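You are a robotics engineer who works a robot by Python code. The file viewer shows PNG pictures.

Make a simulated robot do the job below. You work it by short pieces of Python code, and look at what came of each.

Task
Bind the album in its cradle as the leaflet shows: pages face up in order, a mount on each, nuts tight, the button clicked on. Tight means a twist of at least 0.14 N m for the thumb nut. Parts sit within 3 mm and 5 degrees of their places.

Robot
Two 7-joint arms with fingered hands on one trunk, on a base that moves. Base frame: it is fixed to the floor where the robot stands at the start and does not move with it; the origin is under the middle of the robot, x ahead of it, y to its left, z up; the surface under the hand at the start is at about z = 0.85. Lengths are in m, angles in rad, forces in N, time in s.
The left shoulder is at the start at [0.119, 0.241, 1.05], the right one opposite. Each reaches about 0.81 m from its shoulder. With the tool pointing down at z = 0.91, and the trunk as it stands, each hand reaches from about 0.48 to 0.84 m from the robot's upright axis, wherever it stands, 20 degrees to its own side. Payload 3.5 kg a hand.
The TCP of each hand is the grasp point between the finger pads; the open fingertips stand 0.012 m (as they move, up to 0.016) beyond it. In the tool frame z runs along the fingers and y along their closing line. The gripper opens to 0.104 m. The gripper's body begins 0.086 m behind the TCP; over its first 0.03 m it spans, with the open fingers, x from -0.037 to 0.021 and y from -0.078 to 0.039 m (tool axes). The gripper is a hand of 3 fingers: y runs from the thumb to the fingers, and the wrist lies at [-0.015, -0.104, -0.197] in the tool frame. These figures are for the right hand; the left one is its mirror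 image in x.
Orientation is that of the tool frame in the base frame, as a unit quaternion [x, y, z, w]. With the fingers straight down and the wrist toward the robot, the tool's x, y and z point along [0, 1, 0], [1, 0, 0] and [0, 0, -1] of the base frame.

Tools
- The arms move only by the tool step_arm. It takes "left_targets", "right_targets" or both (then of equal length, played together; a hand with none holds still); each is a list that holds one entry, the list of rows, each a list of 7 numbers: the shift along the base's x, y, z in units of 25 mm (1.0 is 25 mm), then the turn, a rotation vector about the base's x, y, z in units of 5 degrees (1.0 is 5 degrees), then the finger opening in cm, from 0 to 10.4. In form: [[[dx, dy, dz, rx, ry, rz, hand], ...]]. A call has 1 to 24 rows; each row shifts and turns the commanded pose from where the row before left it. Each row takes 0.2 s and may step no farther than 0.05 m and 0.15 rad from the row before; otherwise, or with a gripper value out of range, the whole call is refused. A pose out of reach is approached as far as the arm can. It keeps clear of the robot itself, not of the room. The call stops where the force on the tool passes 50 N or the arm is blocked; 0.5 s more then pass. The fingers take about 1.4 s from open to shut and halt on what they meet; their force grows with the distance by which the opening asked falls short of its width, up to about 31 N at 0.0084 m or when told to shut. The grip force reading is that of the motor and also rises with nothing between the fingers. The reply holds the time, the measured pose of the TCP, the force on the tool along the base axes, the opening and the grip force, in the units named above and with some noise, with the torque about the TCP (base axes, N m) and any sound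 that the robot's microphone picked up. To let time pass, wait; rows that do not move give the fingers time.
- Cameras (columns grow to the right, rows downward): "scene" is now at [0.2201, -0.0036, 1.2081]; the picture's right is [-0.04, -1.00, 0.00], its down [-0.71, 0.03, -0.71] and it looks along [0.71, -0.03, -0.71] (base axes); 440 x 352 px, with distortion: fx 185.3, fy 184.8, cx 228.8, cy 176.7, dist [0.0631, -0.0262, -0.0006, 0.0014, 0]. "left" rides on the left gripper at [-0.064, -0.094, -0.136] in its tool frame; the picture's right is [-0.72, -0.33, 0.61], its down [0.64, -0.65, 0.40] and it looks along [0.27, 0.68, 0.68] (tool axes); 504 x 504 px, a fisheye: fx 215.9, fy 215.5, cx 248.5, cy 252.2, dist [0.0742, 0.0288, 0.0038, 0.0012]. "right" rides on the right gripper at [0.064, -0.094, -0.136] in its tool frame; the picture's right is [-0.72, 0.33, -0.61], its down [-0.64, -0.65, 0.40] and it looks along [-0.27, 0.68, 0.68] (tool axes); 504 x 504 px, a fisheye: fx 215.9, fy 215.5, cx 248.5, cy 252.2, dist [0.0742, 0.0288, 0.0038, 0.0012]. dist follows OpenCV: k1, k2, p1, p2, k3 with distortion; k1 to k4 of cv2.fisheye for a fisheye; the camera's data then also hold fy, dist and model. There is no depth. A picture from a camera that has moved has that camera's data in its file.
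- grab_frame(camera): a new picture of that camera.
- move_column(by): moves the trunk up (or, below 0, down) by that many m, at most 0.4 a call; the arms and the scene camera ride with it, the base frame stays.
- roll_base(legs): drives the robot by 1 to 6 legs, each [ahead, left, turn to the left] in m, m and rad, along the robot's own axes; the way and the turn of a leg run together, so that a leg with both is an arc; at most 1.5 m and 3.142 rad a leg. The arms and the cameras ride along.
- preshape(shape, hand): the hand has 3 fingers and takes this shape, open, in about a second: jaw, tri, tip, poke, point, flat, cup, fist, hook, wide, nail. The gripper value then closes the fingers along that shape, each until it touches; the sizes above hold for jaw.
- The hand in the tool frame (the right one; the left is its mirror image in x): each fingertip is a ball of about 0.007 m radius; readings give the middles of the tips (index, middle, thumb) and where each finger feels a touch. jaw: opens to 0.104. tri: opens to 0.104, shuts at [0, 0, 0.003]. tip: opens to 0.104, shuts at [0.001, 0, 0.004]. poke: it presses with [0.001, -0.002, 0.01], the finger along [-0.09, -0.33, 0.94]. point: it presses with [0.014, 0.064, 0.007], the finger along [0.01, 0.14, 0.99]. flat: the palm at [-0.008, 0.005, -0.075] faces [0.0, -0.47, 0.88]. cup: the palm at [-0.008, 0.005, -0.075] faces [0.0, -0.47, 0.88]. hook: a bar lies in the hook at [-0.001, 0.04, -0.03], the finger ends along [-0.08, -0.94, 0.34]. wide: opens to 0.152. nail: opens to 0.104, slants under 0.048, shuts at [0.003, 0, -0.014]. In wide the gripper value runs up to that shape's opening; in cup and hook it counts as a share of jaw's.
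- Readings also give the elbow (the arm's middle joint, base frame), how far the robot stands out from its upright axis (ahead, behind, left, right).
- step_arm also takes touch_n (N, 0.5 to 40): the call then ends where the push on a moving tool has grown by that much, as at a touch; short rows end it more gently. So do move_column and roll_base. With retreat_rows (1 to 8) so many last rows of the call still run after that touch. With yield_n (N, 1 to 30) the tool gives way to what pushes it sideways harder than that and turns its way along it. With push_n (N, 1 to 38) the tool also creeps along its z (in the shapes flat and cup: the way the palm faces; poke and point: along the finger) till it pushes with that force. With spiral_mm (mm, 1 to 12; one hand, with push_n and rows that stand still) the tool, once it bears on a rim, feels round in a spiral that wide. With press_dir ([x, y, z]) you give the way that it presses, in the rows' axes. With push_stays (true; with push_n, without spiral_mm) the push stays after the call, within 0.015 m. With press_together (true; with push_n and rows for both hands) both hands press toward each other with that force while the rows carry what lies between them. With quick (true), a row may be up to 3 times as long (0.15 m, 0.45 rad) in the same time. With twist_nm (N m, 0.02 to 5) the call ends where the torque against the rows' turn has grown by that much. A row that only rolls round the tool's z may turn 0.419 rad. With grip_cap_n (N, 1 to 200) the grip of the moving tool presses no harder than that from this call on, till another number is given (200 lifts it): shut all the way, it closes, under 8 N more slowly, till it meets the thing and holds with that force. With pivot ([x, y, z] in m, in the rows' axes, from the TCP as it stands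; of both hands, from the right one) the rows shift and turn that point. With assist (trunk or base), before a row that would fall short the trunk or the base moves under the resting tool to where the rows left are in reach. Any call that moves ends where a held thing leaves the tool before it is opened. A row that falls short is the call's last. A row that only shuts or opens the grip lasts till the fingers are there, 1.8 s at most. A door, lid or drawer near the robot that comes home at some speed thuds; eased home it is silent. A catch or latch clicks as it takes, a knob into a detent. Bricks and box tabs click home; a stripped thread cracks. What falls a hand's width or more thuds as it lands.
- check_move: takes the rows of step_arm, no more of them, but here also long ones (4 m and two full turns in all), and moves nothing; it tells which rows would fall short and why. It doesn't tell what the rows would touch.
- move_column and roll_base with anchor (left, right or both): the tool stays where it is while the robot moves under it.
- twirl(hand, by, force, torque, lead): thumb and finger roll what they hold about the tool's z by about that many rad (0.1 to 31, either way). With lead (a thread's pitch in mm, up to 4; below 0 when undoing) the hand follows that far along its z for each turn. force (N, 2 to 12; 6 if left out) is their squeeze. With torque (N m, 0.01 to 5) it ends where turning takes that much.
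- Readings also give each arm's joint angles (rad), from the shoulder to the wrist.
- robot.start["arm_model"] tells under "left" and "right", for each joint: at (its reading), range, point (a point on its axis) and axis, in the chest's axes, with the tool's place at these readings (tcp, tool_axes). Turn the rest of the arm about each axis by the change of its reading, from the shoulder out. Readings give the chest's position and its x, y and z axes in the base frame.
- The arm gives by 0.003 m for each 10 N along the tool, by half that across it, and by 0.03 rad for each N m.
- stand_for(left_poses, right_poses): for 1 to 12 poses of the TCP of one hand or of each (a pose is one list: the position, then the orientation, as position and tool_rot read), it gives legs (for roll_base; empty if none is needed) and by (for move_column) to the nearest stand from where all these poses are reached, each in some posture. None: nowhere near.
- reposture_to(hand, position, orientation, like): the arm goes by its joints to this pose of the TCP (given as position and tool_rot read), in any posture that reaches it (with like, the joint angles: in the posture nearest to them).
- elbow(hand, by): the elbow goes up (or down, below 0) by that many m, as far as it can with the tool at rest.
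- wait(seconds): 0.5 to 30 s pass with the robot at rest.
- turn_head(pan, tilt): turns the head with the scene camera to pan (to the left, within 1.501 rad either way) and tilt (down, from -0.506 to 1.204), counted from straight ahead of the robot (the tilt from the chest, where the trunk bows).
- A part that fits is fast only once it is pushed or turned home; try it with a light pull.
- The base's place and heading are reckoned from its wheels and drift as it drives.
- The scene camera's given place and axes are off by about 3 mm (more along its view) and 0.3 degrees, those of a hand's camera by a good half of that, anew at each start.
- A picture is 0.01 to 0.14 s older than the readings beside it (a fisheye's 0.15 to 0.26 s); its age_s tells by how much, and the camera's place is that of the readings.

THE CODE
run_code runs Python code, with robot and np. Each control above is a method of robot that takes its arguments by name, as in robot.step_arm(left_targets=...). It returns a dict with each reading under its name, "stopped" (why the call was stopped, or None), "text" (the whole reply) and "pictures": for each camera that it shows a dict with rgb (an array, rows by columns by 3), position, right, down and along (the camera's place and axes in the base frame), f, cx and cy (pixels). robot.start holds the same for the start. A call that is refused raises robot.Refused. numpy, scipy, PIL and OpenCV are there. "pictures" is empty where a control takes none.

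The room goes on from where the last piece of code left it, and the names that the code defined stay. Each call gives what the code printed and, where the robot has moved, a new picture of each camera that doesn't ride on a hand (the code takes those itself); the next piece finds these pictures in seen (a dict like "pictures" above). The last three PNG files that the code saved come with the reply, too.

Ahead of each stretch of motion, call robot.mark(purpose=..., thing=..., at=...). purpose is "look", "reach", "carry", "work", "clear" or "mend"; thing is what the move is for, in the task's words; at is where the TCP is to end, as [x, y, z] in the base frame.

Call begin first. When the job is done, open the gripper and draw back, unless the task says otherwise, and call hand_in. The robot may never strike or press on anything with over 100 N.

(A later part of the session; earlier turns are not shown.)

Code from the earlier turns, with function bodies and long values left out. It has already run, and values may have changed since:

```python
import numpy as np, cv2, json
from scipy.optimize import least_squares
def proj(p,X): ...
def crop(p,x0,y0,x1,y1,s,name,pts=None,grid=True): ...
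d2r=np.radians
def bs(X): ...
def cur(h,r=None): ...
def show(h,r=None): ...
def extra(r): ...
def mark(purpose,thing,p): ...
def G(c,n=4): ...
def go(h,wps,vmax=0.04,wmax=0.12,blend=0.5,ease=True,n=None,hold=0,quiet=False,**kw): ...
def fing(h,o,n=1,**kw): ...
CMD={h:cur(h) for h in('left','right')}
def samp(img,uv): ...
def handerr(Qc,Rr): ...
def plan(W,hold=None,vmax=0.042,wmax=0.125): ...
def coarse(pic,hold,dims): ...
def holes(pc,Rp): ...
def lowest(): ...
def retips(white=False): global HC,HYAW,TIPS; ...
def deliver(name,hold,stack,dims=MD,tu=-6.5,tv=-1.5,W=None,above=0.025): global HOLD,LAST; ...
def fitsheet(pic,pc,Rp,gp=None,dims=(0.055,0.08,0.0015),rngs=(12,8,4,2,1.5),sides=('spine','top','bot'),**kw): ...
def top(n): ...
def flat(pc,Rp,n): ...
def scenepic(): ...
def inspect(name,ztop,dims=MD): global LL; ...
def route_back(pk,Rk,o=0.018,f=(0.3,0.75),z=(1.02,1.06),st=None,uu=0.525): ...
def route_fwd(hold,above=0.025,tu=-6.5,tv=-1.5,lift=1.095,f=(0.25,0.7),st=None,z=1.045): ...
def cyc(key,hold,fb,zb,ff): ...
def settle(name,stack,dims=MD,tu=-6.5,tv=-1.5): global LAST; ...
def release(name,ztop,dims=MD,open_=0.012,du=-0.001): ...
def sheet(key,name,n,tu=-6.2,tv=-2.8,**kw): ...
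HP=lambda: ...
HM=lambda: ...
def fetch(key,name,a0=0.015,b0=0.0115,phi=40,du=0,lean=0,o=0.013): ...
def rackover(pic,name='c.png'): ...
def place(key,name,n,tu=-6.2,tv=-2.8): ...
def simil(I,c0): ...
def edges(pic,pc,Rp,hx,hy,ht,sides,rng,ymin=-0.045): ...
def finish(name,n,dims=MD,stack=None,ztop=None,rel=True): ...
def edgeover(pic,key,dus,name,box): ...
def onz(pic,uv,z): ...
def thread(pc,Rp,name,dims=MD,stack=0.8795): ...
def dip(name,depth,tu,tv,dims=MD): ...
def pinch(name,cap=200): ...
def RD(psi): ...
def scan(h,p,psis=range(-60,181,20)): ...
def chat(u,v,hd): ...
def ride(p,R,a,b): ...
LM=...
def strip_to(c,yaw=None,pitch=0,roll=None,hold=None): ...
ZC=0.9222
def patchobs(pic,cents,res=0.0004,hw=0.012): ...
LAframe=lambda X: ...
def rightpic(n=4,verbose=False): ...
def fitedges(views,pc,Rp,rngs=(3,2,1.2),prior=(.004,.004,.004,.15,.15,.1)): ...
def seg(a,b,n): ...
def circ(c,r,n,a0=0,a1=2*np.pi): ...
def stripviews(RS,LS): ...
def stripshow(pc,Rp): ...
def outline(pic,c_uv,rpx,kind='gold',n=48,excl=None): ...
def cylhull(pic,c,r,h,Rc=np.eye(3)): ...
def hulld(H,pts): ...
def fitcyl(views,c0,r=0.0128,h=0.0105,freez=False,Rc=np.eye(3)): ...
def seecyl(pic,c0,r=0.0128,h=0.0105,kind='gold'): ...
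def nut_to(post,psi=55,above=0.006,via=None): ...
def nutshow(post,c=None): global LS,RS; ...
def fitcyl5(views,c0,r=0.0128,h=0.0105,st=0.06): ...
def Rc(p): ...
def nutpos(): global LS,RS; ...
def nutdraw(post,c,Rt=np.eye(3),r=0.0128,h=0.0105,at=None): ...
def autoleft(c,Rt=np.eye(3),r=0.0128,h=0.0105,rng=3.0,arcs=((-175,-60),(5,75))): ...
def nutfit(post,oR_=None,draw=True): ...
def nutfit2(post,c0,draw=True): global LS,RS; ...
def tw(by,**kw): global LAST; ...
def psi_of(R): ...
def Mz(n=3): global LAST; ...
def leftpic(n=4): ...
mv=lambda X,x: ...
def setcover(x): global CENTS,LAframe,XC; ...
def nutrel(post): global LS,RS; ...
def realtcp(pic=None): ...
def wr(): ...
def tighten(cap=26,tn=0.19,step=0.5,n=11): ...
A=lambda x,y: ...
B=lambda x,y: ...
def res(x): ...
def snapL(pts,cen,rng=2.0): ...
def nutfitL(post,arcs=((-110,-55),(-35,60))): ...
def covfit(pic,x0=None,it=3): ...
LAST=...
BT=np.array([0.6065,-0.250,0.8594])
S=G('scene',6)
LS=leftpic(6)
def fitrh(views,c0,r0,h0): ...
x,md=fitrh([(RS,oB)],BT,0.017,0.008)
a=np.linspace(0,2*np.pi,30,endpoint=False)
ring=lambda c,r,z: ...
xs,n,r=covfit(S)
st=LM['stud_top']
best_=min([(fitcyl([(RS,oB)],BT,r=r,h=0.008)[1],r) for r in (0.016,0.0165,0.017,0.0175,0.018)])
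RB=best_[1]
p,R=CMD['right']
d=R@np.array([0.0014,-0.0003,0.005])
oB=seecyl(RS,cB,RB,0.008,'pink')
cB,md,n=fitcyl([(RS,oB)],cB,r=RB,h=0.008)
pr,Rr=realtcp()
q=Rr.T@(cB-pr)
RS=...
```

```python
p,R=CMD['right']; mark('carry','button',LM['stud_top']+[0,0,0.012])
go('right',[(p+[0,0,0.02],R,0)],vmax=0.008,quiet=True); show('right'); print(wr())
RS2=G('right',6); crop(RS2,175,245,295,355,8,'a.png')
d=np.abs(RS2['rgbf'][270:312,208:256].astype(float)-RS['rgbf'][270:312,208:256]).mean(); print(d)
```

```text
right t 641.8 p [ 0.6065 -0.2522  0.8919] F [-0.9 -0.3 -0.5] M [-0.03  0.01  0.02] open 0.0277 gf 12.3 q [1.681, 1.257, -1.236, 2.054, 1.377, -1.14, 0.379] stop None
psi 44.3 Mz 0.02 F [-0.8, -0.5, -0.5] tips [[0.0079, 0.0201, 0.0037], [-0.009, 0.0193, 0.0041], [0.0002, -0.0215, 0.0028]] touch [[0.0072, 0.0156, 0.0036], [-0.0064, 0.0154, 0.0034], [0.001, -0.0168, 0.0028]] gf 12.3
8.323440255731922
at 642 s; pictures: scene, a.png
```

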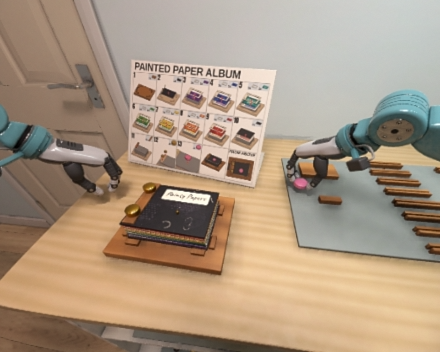

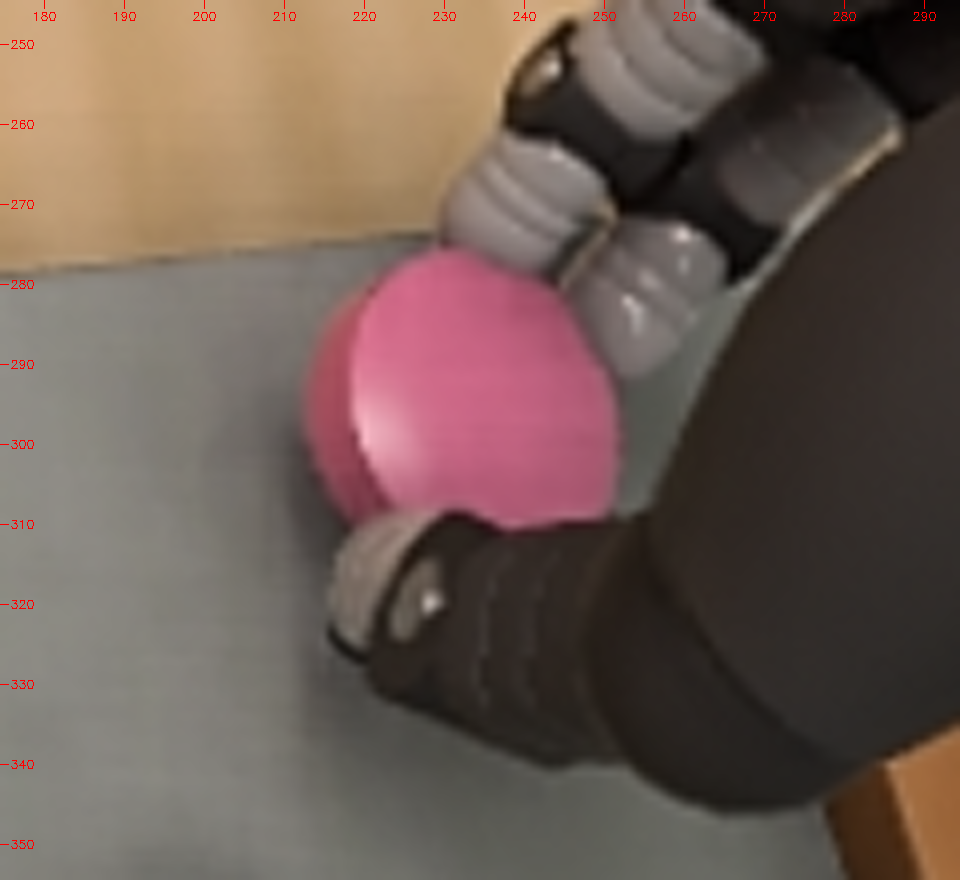

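```python
setcover([0.0130,-0.0097,d2r(-4.6)]); st=LM['stud_top'].copy(); print(st, proj(LS,bs(np.array([st,np.r_[st[:2],ZC]]))).mean(0))
# the button in the right camera's frame
oB=seecyl(RS2,cur('right')[0]+[0,0,-0.011],RB,0.008,'pink'); pr,Rr=realtcp(RS2)
cb,md,n=fitcyl([(RS2,oB)],pr+Rr@[0,0,0.0112],r=0.017,h=0.008); BH=Rr.T@(cb-pr); print('button in tool',BH*1e3,md,n)
p,R=CMD['right']; R1=RD(45); p1=st+[0,0,0.009]-R1@BH
W=[(p+[-0.012,0.012,0.05],R,0),([0.52,-0.10,0.972],R1,0),(p1+[0.005,-0.025,0.012],R1,0),(p1,R1,0)]
if plan(W,None,0.035,0.12):
    go('right',W,vmax=0.035,wmax=0.12,quiet=True); extra(LAST); show('right')
def butshow():
    global RS,LS,SS
    RS=rightpic(6,True); LS=leftpic(6); SS=G('scene',6); pr,Rr=realtcp(); c=pr+Rr@BH; print('button - stud (right cam)',np.round((c-st)*1e3,1))
    crop(RS,150,230,310,390,6,'a.png',np.vstack([cylhull(RS,c,0.017,0.008)[::3,0],proj(RS,bs(st[None]))]))
    crop(LS,305,50,365,105,16,'b.png',np.vstack([cylhull(LS,c,0.017,0.008)[::3,0],proj(LS,bs(st[None]))]))
    x,y=proj(SS,bs(st[None]))[0].astype(int); crop(SS,x-25,y-28,x+25,y+16,20,'c.png',np.vstack([cylhull(SS,c,0.017,0.008)[::3,0],proj(SS,bs(st[None]))])); return c
c=butshow()
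```

```text
[0.4463 0.0217 0.929 ] [335.0078  86.6517]
button in tool [-0.4874 -0.5972 11.1993] 0.2 16
12 rows {'hand-leaf': (0.061, 3), 'hand-rack': (0.945, 1), 'hand-table': (0.008, 1)} 
 arm {'leaf': (0.251, 0), 'rack': (1.0, 0), 'table': (0.186, 0)}
every row is in reach
right fingertips at the last pose, as now bent (base frame): [[0.425, 0.147, 0.944], [0.44, 0.137, 0.944], [0.411, 0.106, 0.945]]
  > right_touch: [[0.0071, 0.0156, 0.0043], [-0.0069, 0.0152, 0.0036], [0.0004, -0.0167, 0.0032]]
  > right joints allow a turn about the tool's z of: [2.443, -3.142]
right t 644.8 p [0.4468 0.0207 0.9491] F [ 0.2  0.3 -0.1] M [-0.    0.04  0.03] open 0.0258 gf 11.9 q [1.969, 0.311, -1.34, 2.035, 1.171, -1.562, 1.25] stop None
[([0.4196654863355341, 0.035463944523913604], 0.9, np.float64(-0.4), np.float64(0.8)), ([0.4381459221828476, 0.0781192313110556], 0.95, np.float64(-0.3), np.float64(0.8)), ([0.4540943842381475, 0.07683604852179385], 0.96, np.float64(-0.4), np.float64(0.8)), ([0.4747404825075062, -0.0281579447647365], 0.63, np.float64(-0.8), np.float64(0.5))]
[[-0.0, 0.1], [-0.1, 0.0], [-0.0, 0.0], [0.1, -0.2]] [ 0.6582 -0.4816 -0.1781]
button - stud (right cam) [0.4 1.3 9. ]
at 645 s; pictures: scene, a.png, b.png, c.png
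```

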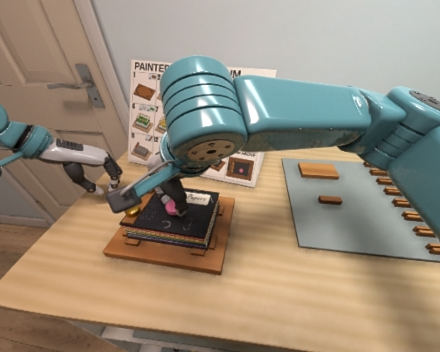

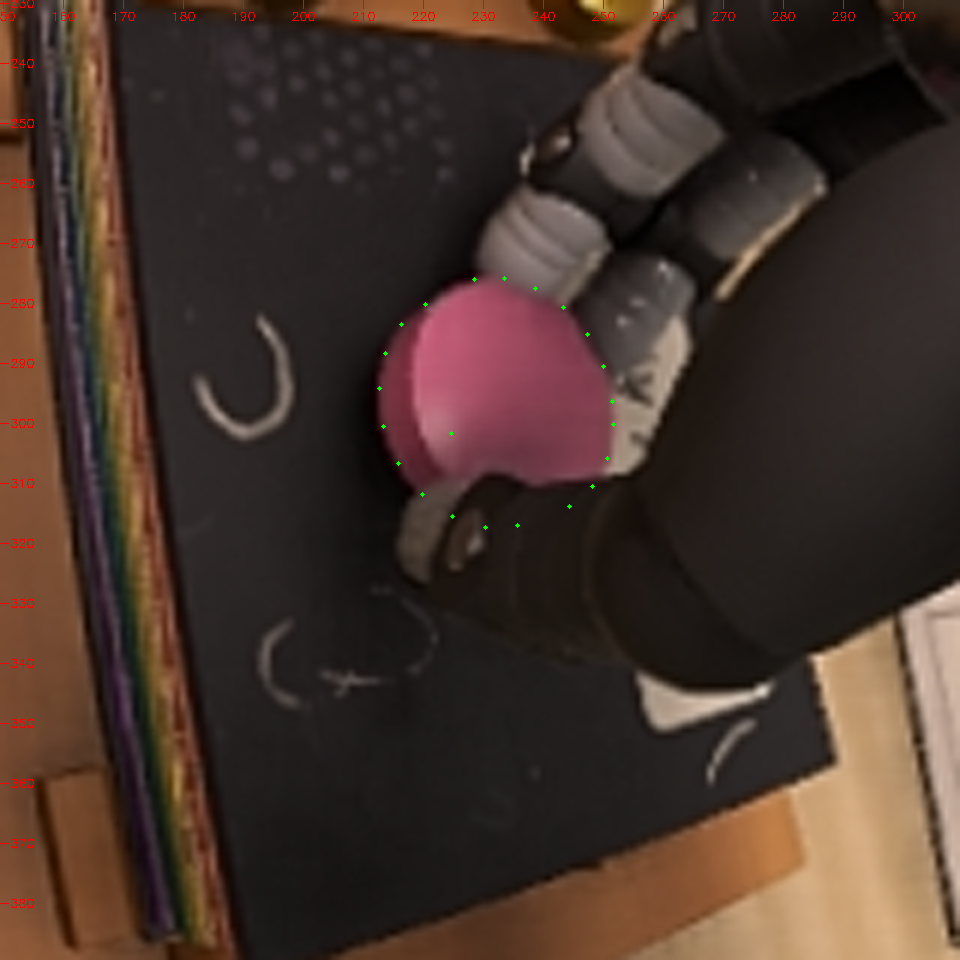

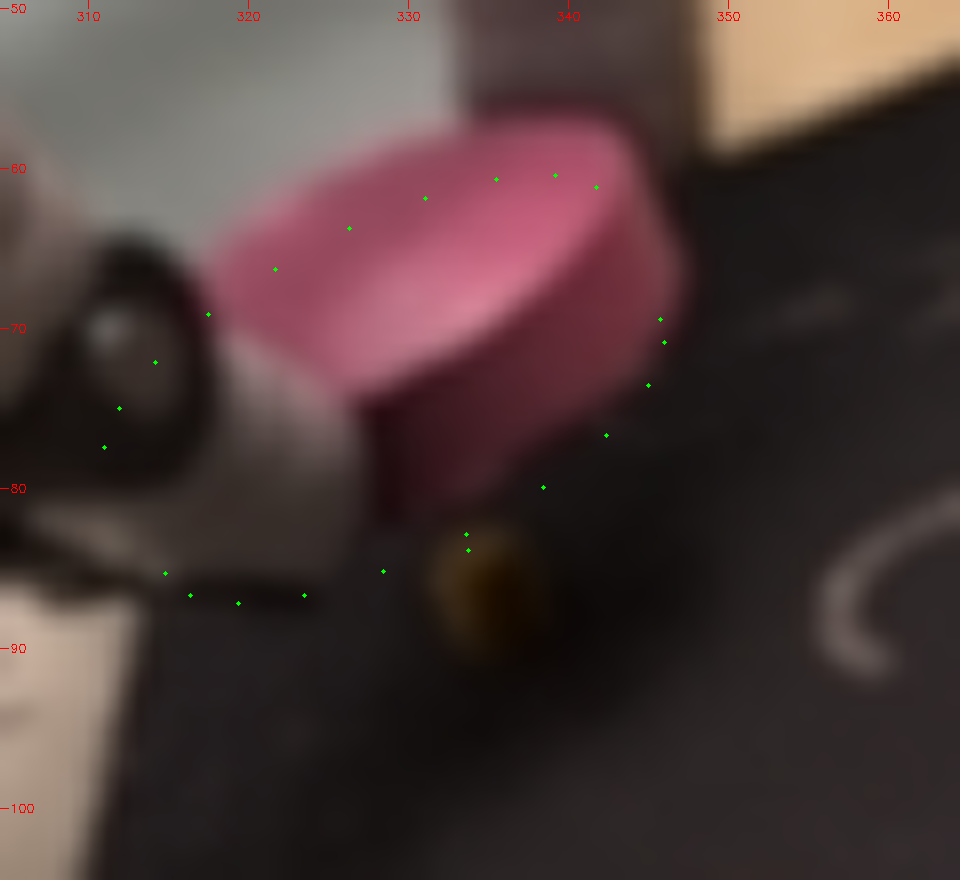

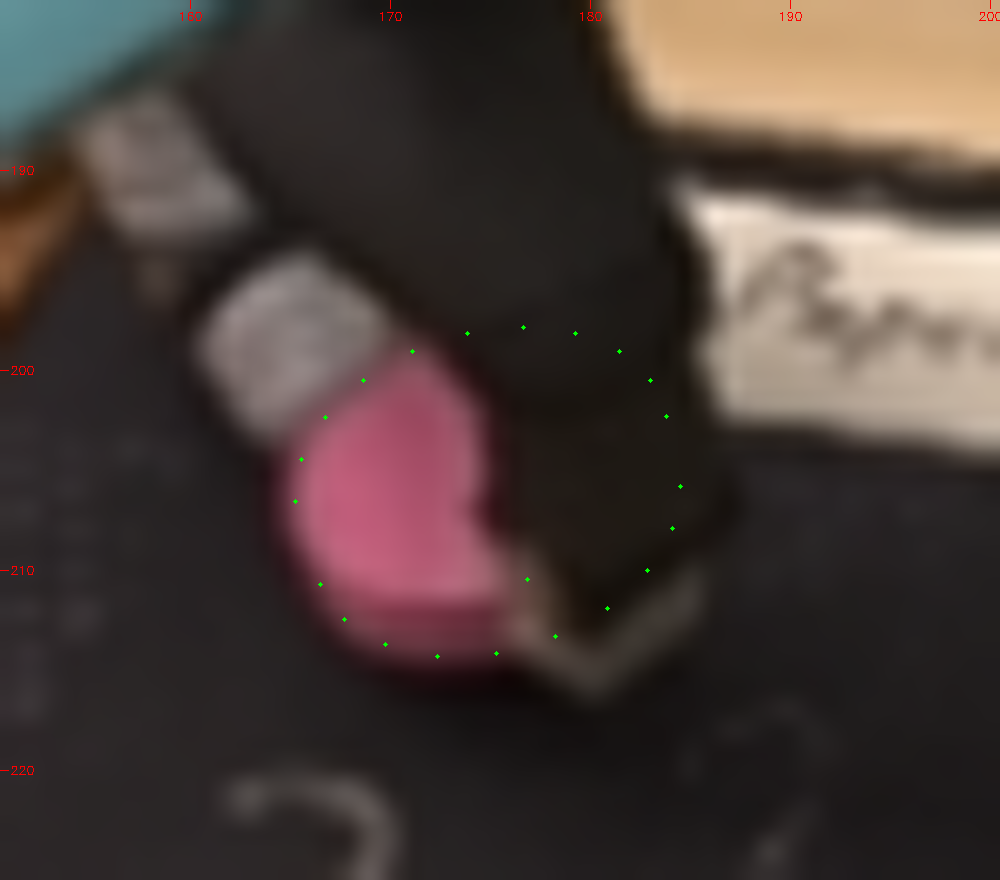

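```python
def snap(pic,pts,cen,rng=1.5):
    out=[]
    for p in np.array(pts,float):
        N=p-cen; N/=np.linalg.norm(N)
        d=np.arange(-rng-1,rng+1.01,.25); I=samp(pic['rgbf'],p+d[:,None]*N); g=np.linalg.norm(I[6:]-I[:-6],axis=1); j=np.argmax(g)
        out.append(p+d[j+3]*N)
    return np.array(out)
def edgepts(pic,c,arcs,r=0.017,h=0.008,rng=2.0):
    H=cylhull(pic,c,r,h)[:,0]; cen=H.mean(0); out=[]
    Hn=np.vstack([H[i]+(H[(i+1)%len(H)]-H[i])*t for i in range(len(H)) for t in (0,0.5)])
    for i in range(0,len(Hn),2):
        T=Hn[(i+1)%len(Hn)]-Hn[i-1]; N=np.array([T[1],-T[0]]); N/=np.linalg.norm(N); N*=np.sign(N@(Hn[i]-cen)); a=np.degrees(np.arctan2(*(Hn[i]-cen)[::-1]))
        if not any(a0<a<a1 for a0,a1 in arcs): continue
        d=np.arange(-rng-1,rng+1.01,.25); I=samp(pic['rgbf'],Hn[i]+d[:,None]*N); g=np.linalg.norm(I[6:]-I[:-6],axis=1); j=np.argmax(g)
        if 0<j<len(g)-1 and g[j]>10: out.append(Hn[i]+d[j+3]*N)
    return np.array(out)
def butfit(c,h=0.0085):
    c=c+[-0.0012,0,0.0025]
    for k in range(3):
        V=[(RS,edgepts(RS,c,((-180,-100),(135,180),(-10,20)),h=h,rng=2)),(LS,edgepts(LS,c,((-160,80),),h=h,rng=3-k*0.7)),(SS,edgepts(SS,c,((80,180),),h=h,rng=1.5))]
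        c,md,n=fitcyl(V,c,r=0.017,h=h,freez=True)
    print('button - stud',np.round((c-st)*1e3,1),md,[len(v[1]) for v in V])
    c2,md,n=fitcyl(V[:2],c,r=0.017,h=h,freez=True); print(' right+left',np.round((c2-st)*1e3,1),md)
    crop(RS,190,260,280,335,10,'a.png',np.vstack([cylhull(RS,c,0.017,h)[::3,0],proj(RS,bs(st[None]))]))
    crop(LS,305,50,365,105,16,'b.png',np.vstack([cylhull(LS,c,0.017,h)[::3,0],proj(LS,bs(st[None]))]))
    x,y=proj(SS,bs(st[None]))[0].astype(int); crop(SS,x-25,y-28,x+25,y+16,20,'c.png',np.vstack([cylhull(SS,c,0.017,h)[::3,0],proj(SS,bs(st[None]))]))
    return c
c1=butfit(c)
```

```text
button - stud [-1.4  0.3 11.3] 0.27 [25, 37, 17]
 right+left [-1.3  0.4 11.3] 0.3
at 645 s; pictures: a.png, b.png, c.png
```

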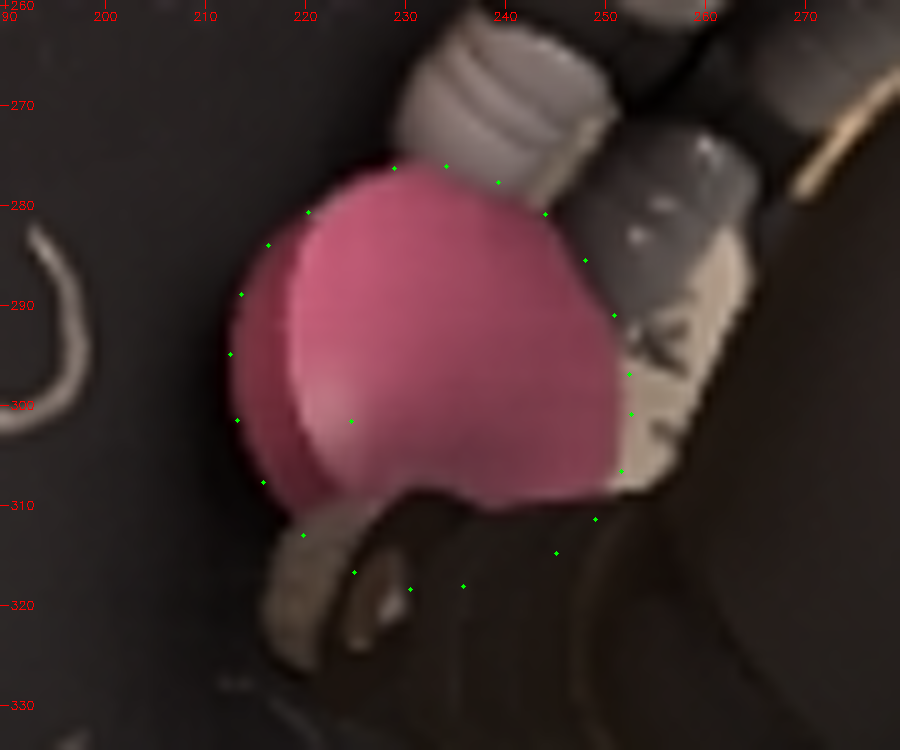

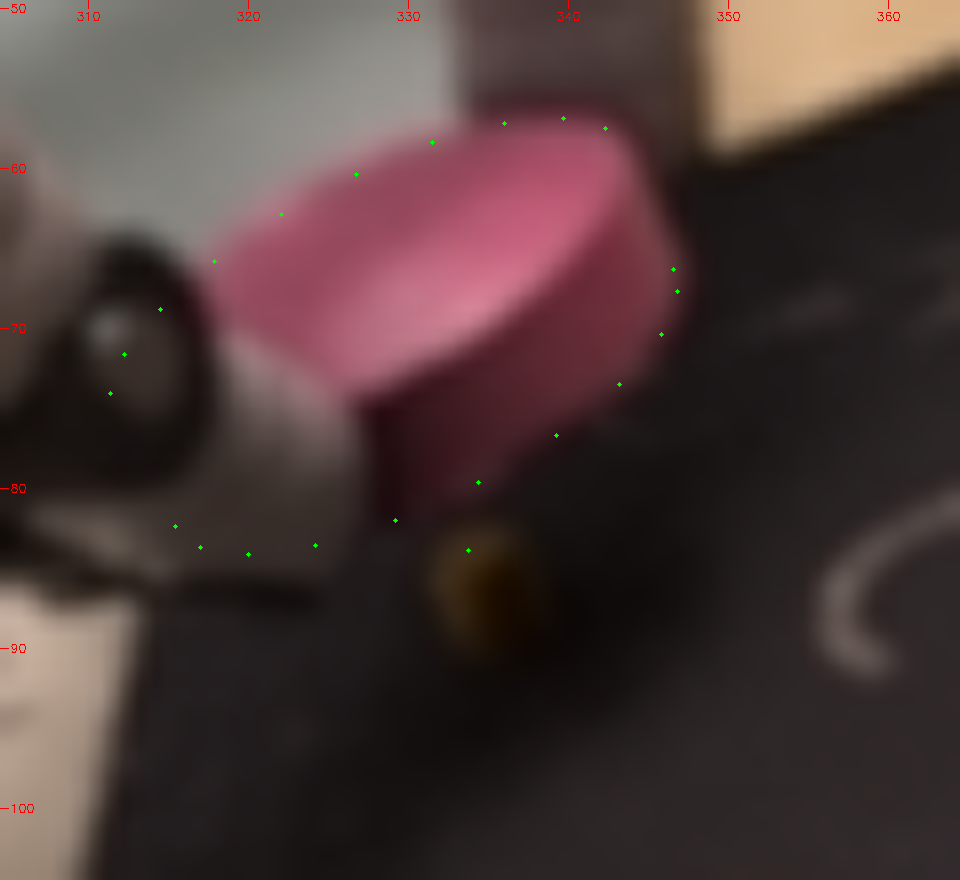

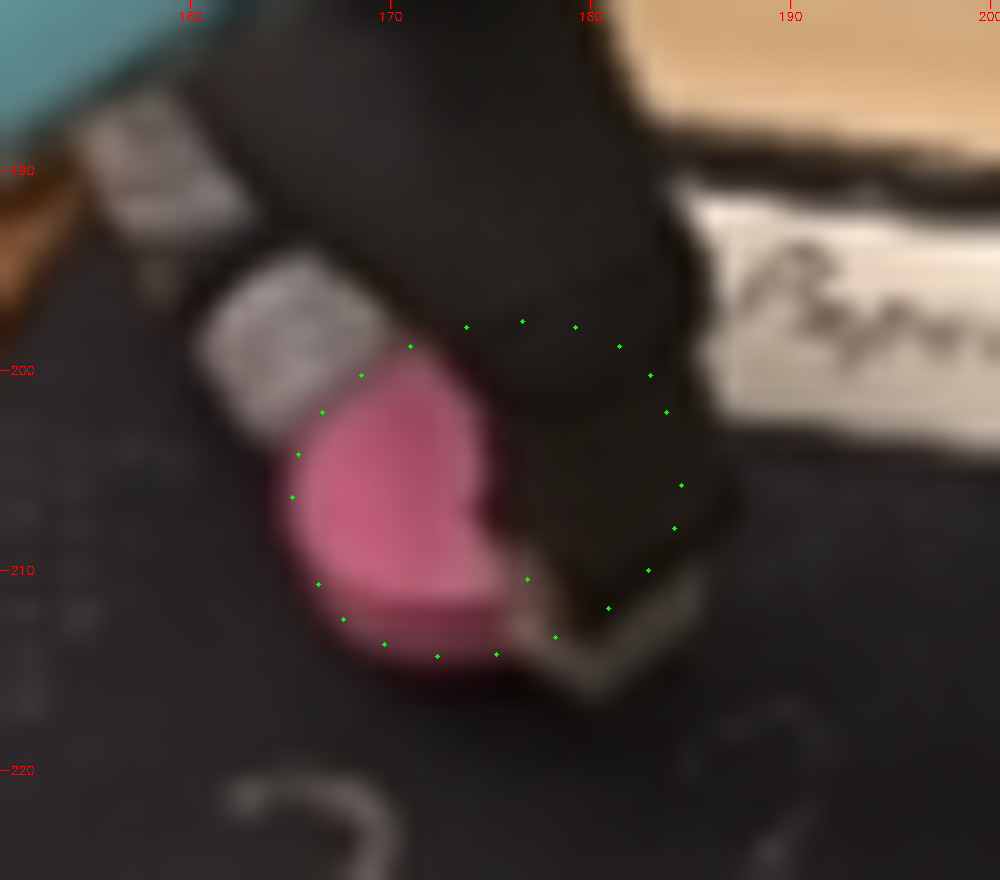

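```python
p,R=CMD['right']; d=np.array([0.0012,-0.0003,-0.0092])
go('right',[(p+d,R,0)],vmax=0.006,hold=1,quiet=True); show('right')
c=butshow(); c1=butfit(c)
```

```text
right t 646.0 p [0.448  0.0218 0.9392] F [0.7 0.4 0.2] M [ 0.01  0.01 -0.02] open 0.0258 gf 12.3 q [1.948, 0.314, -1.356, 2.044, 1.145, -1.552, 1.255] stop None
[([0.4196654863355341, 0.035463944523913604], 0.9, np.float64(-1.2), np.float64(-0.2)), ([0.4381459221828476, 0.0781192313110556], 0.96, np.float64(-1.5), np.float64(-1.0)), ([0.4540943842381475, 0.07683604852179385], 0.96, np.float64(-1.7), np.float64(-1.1)), ([0.4747404825075062, -0.0281579447647365], 0.61, np.float64(-1.9), np.float64(0.6)), ([0.4996599544689124, -0.03016291787295798], 0.56, np.float64(-3.3), np.float64(0.3))]
[[-0.1, 0.2], [-0.0, -0.0], [-0.0, -0.1], [-0.2, 0.2], [0.5, -0.4]] [-0.0134 -0.1612  2.1035]
button - stud (right cam) [1.9 1.5 0.4]
button - stud [-0.1  0.3  2.5] 0.36 [25, 33, 9]
 right+left [-0.1  0.3  2.4] 0.34
at 646 s; pictures: scene, a.png, b.png, c.png
```

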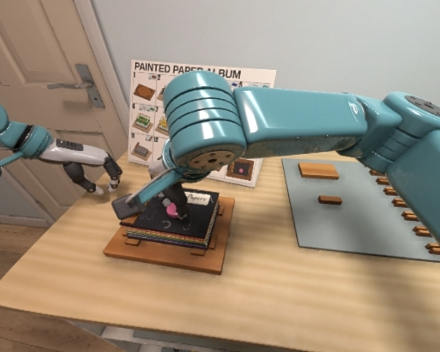

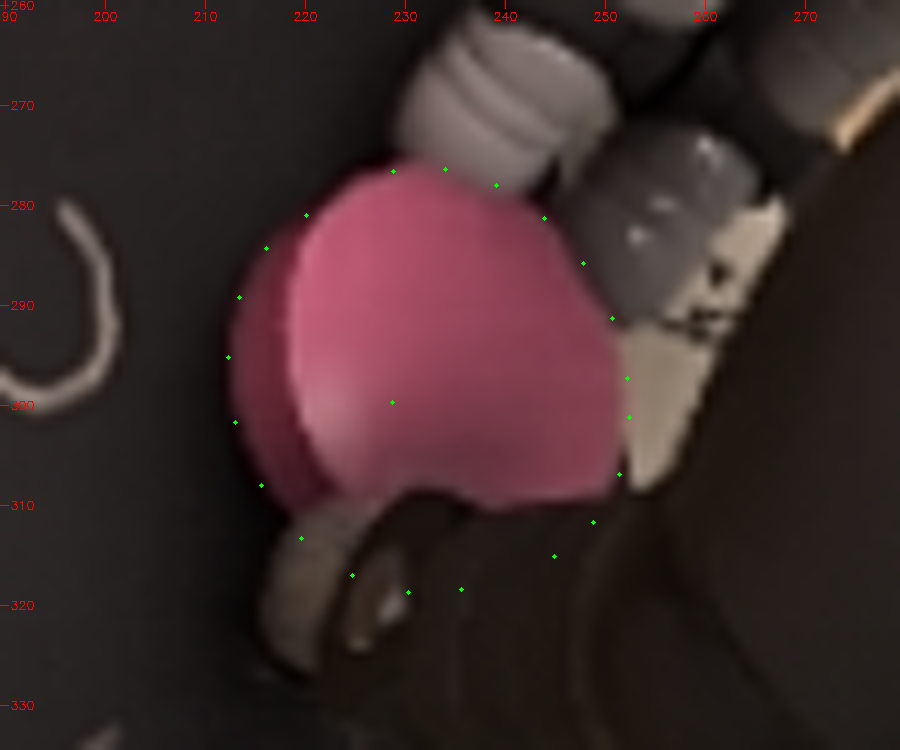

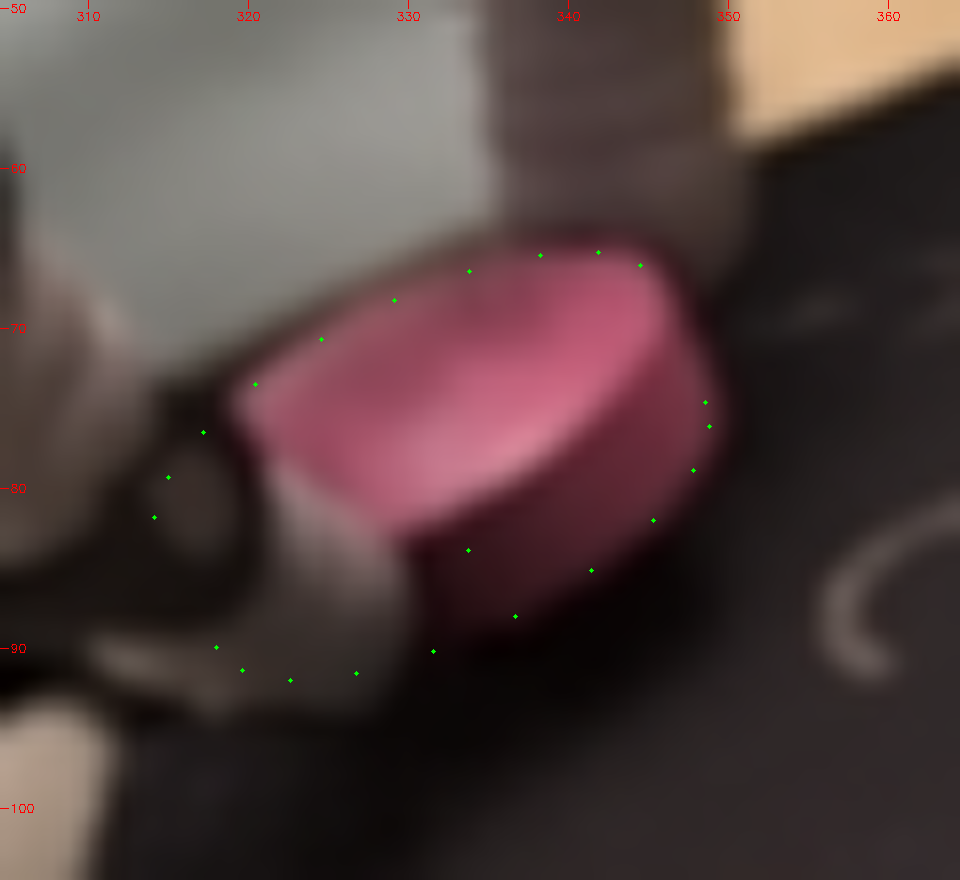

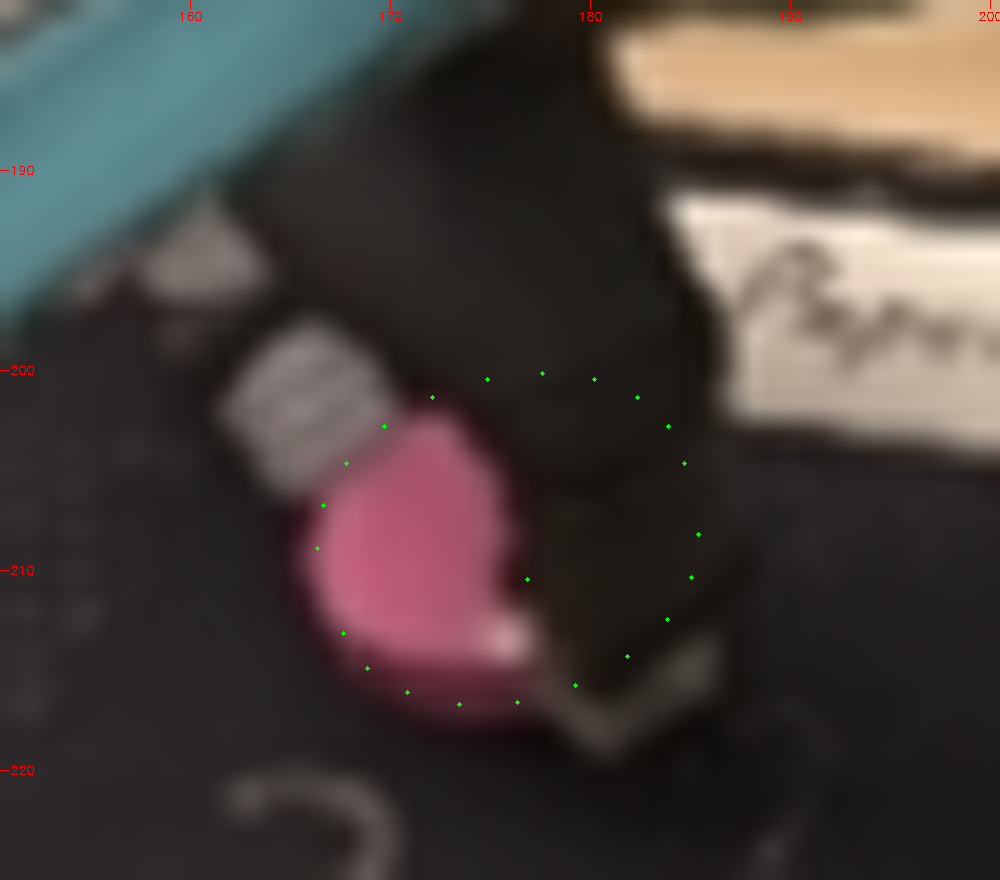

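```python
p,R=CMD['right']; mark('work','button',p-[0,0,0.009])
fing('right',0.0,6,push_n=5); CMD['right']=cur('right'); print(wr())
print([l for l in LAST['text'].split('\n') if not l.startswith(('left','right_','chest','head','trunk','robot x','stands'))])
c=butshow(); c1=butfit(c)
```

```text
> left_mean force: [-0.21, 0.01, -0.09]
  > right_mean force: [0.32, 0.0, 1.81]
  > right_touch: [[0.0067, 0.0146, 0.0049], [-0.0083, 0.0151, 0.0054], [0.001, -0.0194, 0.0055]]
  > right joints allow a turn about the tool's z of: [2.443, -3.491]
  > heard: snap
right t 647.5 p [0.4471 0.0221 0.9321] F [-0.3 -0.5  4.8] M [-0.04  0.07  0.01] open 0.0263 gf 11.9 q [1.932, 0.318, -1.367, 2.051, 1.126, -1.545, 1.26] stop None
psi 44.9 Mz 0.01 F [-0.2, -0.6, 4.8] tips [[0.0079, 0.0201, 0.0037], [-0.0081, 0.0193, 0.0043], [0.0002, -0.0215, 0.0028]] touch [[0.0067, 0.0146, 0.0049], [-0.0083, 0.0151, 0.0054], [0.001, -0.0194, 0.0055]] gf 11.9
['time: 647.5', "right joints allow a turn about the tool's z of: [2.443, -3.491]", 'heard: snap']
[([0.4196654863355341, 0.035463944523913604], 0.9, np.float64(0.3), np.float64(0.7)), ([0.4381459221828476, 0.0781192313110556], 0.96, np.float64(0.1), np.float64(0.3)), ([0.4540943842381475, 0.07683604852179385], 0.96, np.float64(0.0), np.float64(0.3)), ([0.4747404825075062, -0.0281579447647365], 0.56, np.float64(-0.0), np.float64(0.8)), ([0.4996599544689124, -0.03016291787295798], 0.6, np.float64(-0.7), np.float64(0.9))]
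[[-0.1, 0.1], [0.0, -0.0], [0.0, -0.0], [-0.1, 0.0], [0.2, -0.1]] [-0.5018 -0.8626  0.7239]
button - stud (right cam) [ 1.9  1.1 -8.3]
button - stud [ 0.4  0.  -6.2] 0.38 [23, 38, 8]
 right+left [ 0.4  0.  -6.2] 0.38
at 648 s; pictures: scene, a.png, b.png, c.png
```

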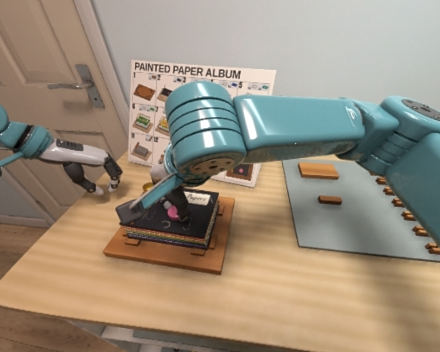

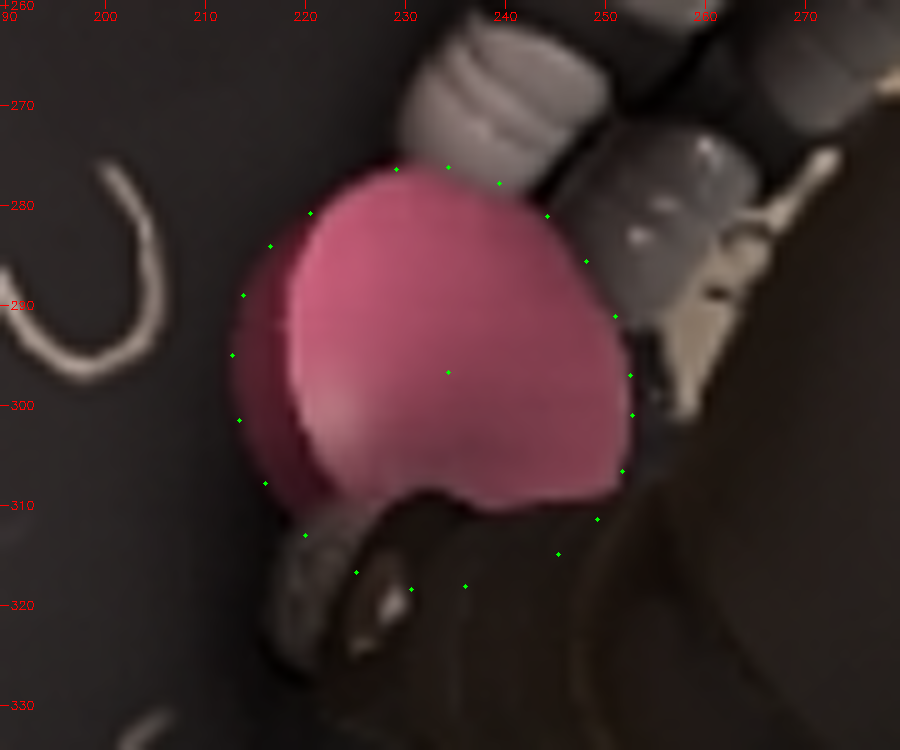

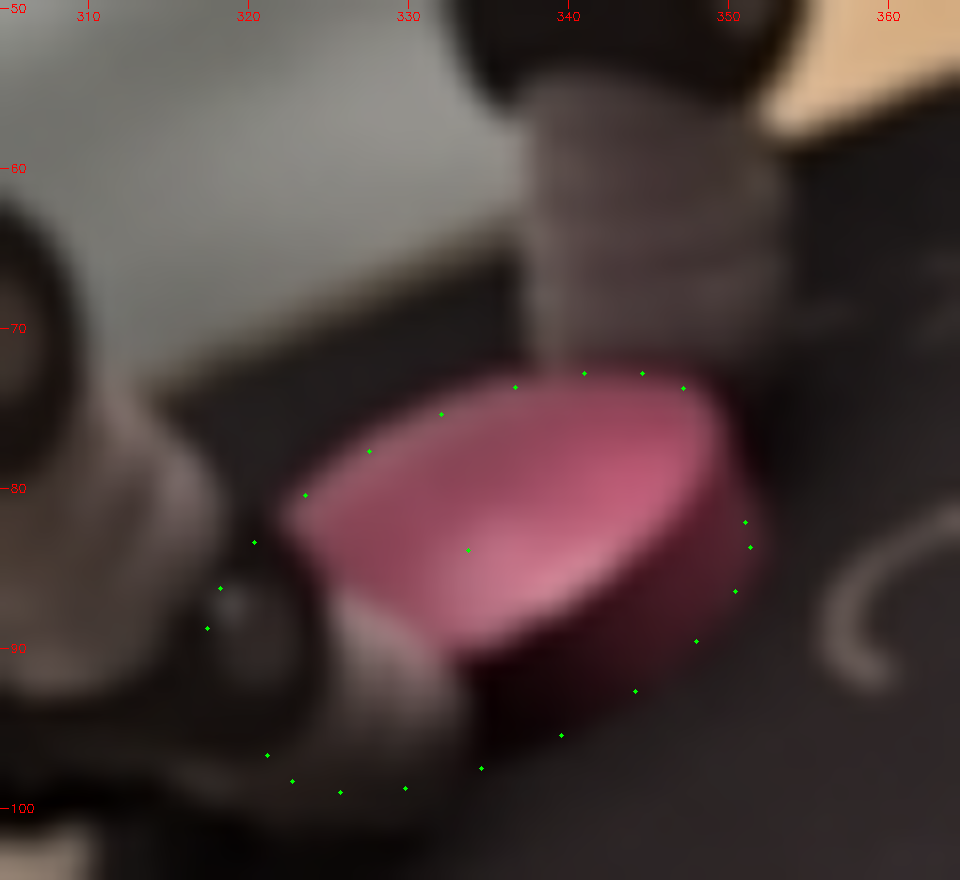

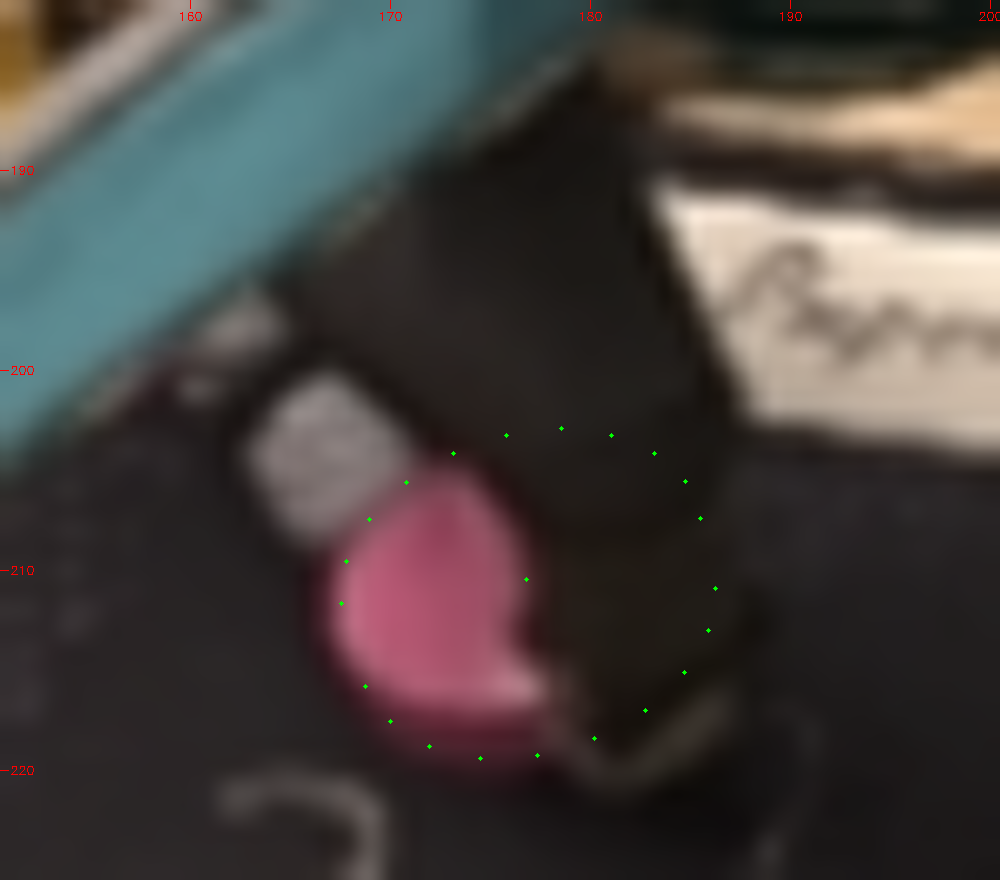

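```python
p,R=CMD['right']; mark('work','button',p+[0,0,0.002])
go('right',[(p+[0,0,0.0024],R,0)],vmax=0.0012,hold=3,quiet=True,ease=False); extra(LAST); show('right'); print(wr())
c=butshow(); c1=butfit(c)
```

```text
> left_mean force: [0.0, -0.04, -0.26]
  > right_mean force: [0.4, -0.54, 0.68]
  > right_touch: [[0.0071, 0.015, 0.004], [-0.0075, 0.0152, 0.0036], [0.0011, -0.0177, 0.0049]]
  > right joints allow a turn about the tool's z of: [2.443, -3.491]
right t 648.6 p [0.4472 0.0221 0.9322] F [-0.  -0.6  0. ] M [ 0.01  0.03 -0.01] open 0.0263 gf 11.7 q [1.934, 0.318, -1.367, 2.051, 1.127, -1.546, 1.258] stop None
psi 44.9 Mz -0.01 F [0.1, -0.6, 0.0] tips [[0.0079, 0.0201, 0.0037], [-0.0081, 0.0193, 0.0043], [0.0002, -0.0215, 0.0028]] touch [[0.0071, 0.015, 0.004], [-0.0075, 0.0152, 0.0036], [0.0011, -0.0177, 0.0049]] gf 11.7
[([0.4196654863355341, 0.035463944523913604], 0.9, np.float64(0.4), np.float64(1.0)), ([0.4381459221828476, 0.0781192313110556], 0.95, np.float64(0.4), np.float64(0.8)), ([0.4540943842381475, 0.07683604852179385], 0.96, np.float64(0.3), np.float64(0.7)), ([0.4996599544689124, -0.03016291787295798], 0.6, np.float64(-0.5), np.float64(1.0))]
[[-0.1, 0.1], [-0.0, 0.0], [-0.0, 0.0], [0.2, -0.1]] [-0.4259 -1.081   0.4941]
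button - stud (right cam) [ 2.1  0.8 -8.4]
button - stud [ 0.2 -0.3 -6.2] 0.38 [23, 38, 8]
 right+left [ 0.2 -0.3 -6.2] 0.37
at 649 s; pictures: scene, a.png, b.png, c.png
```

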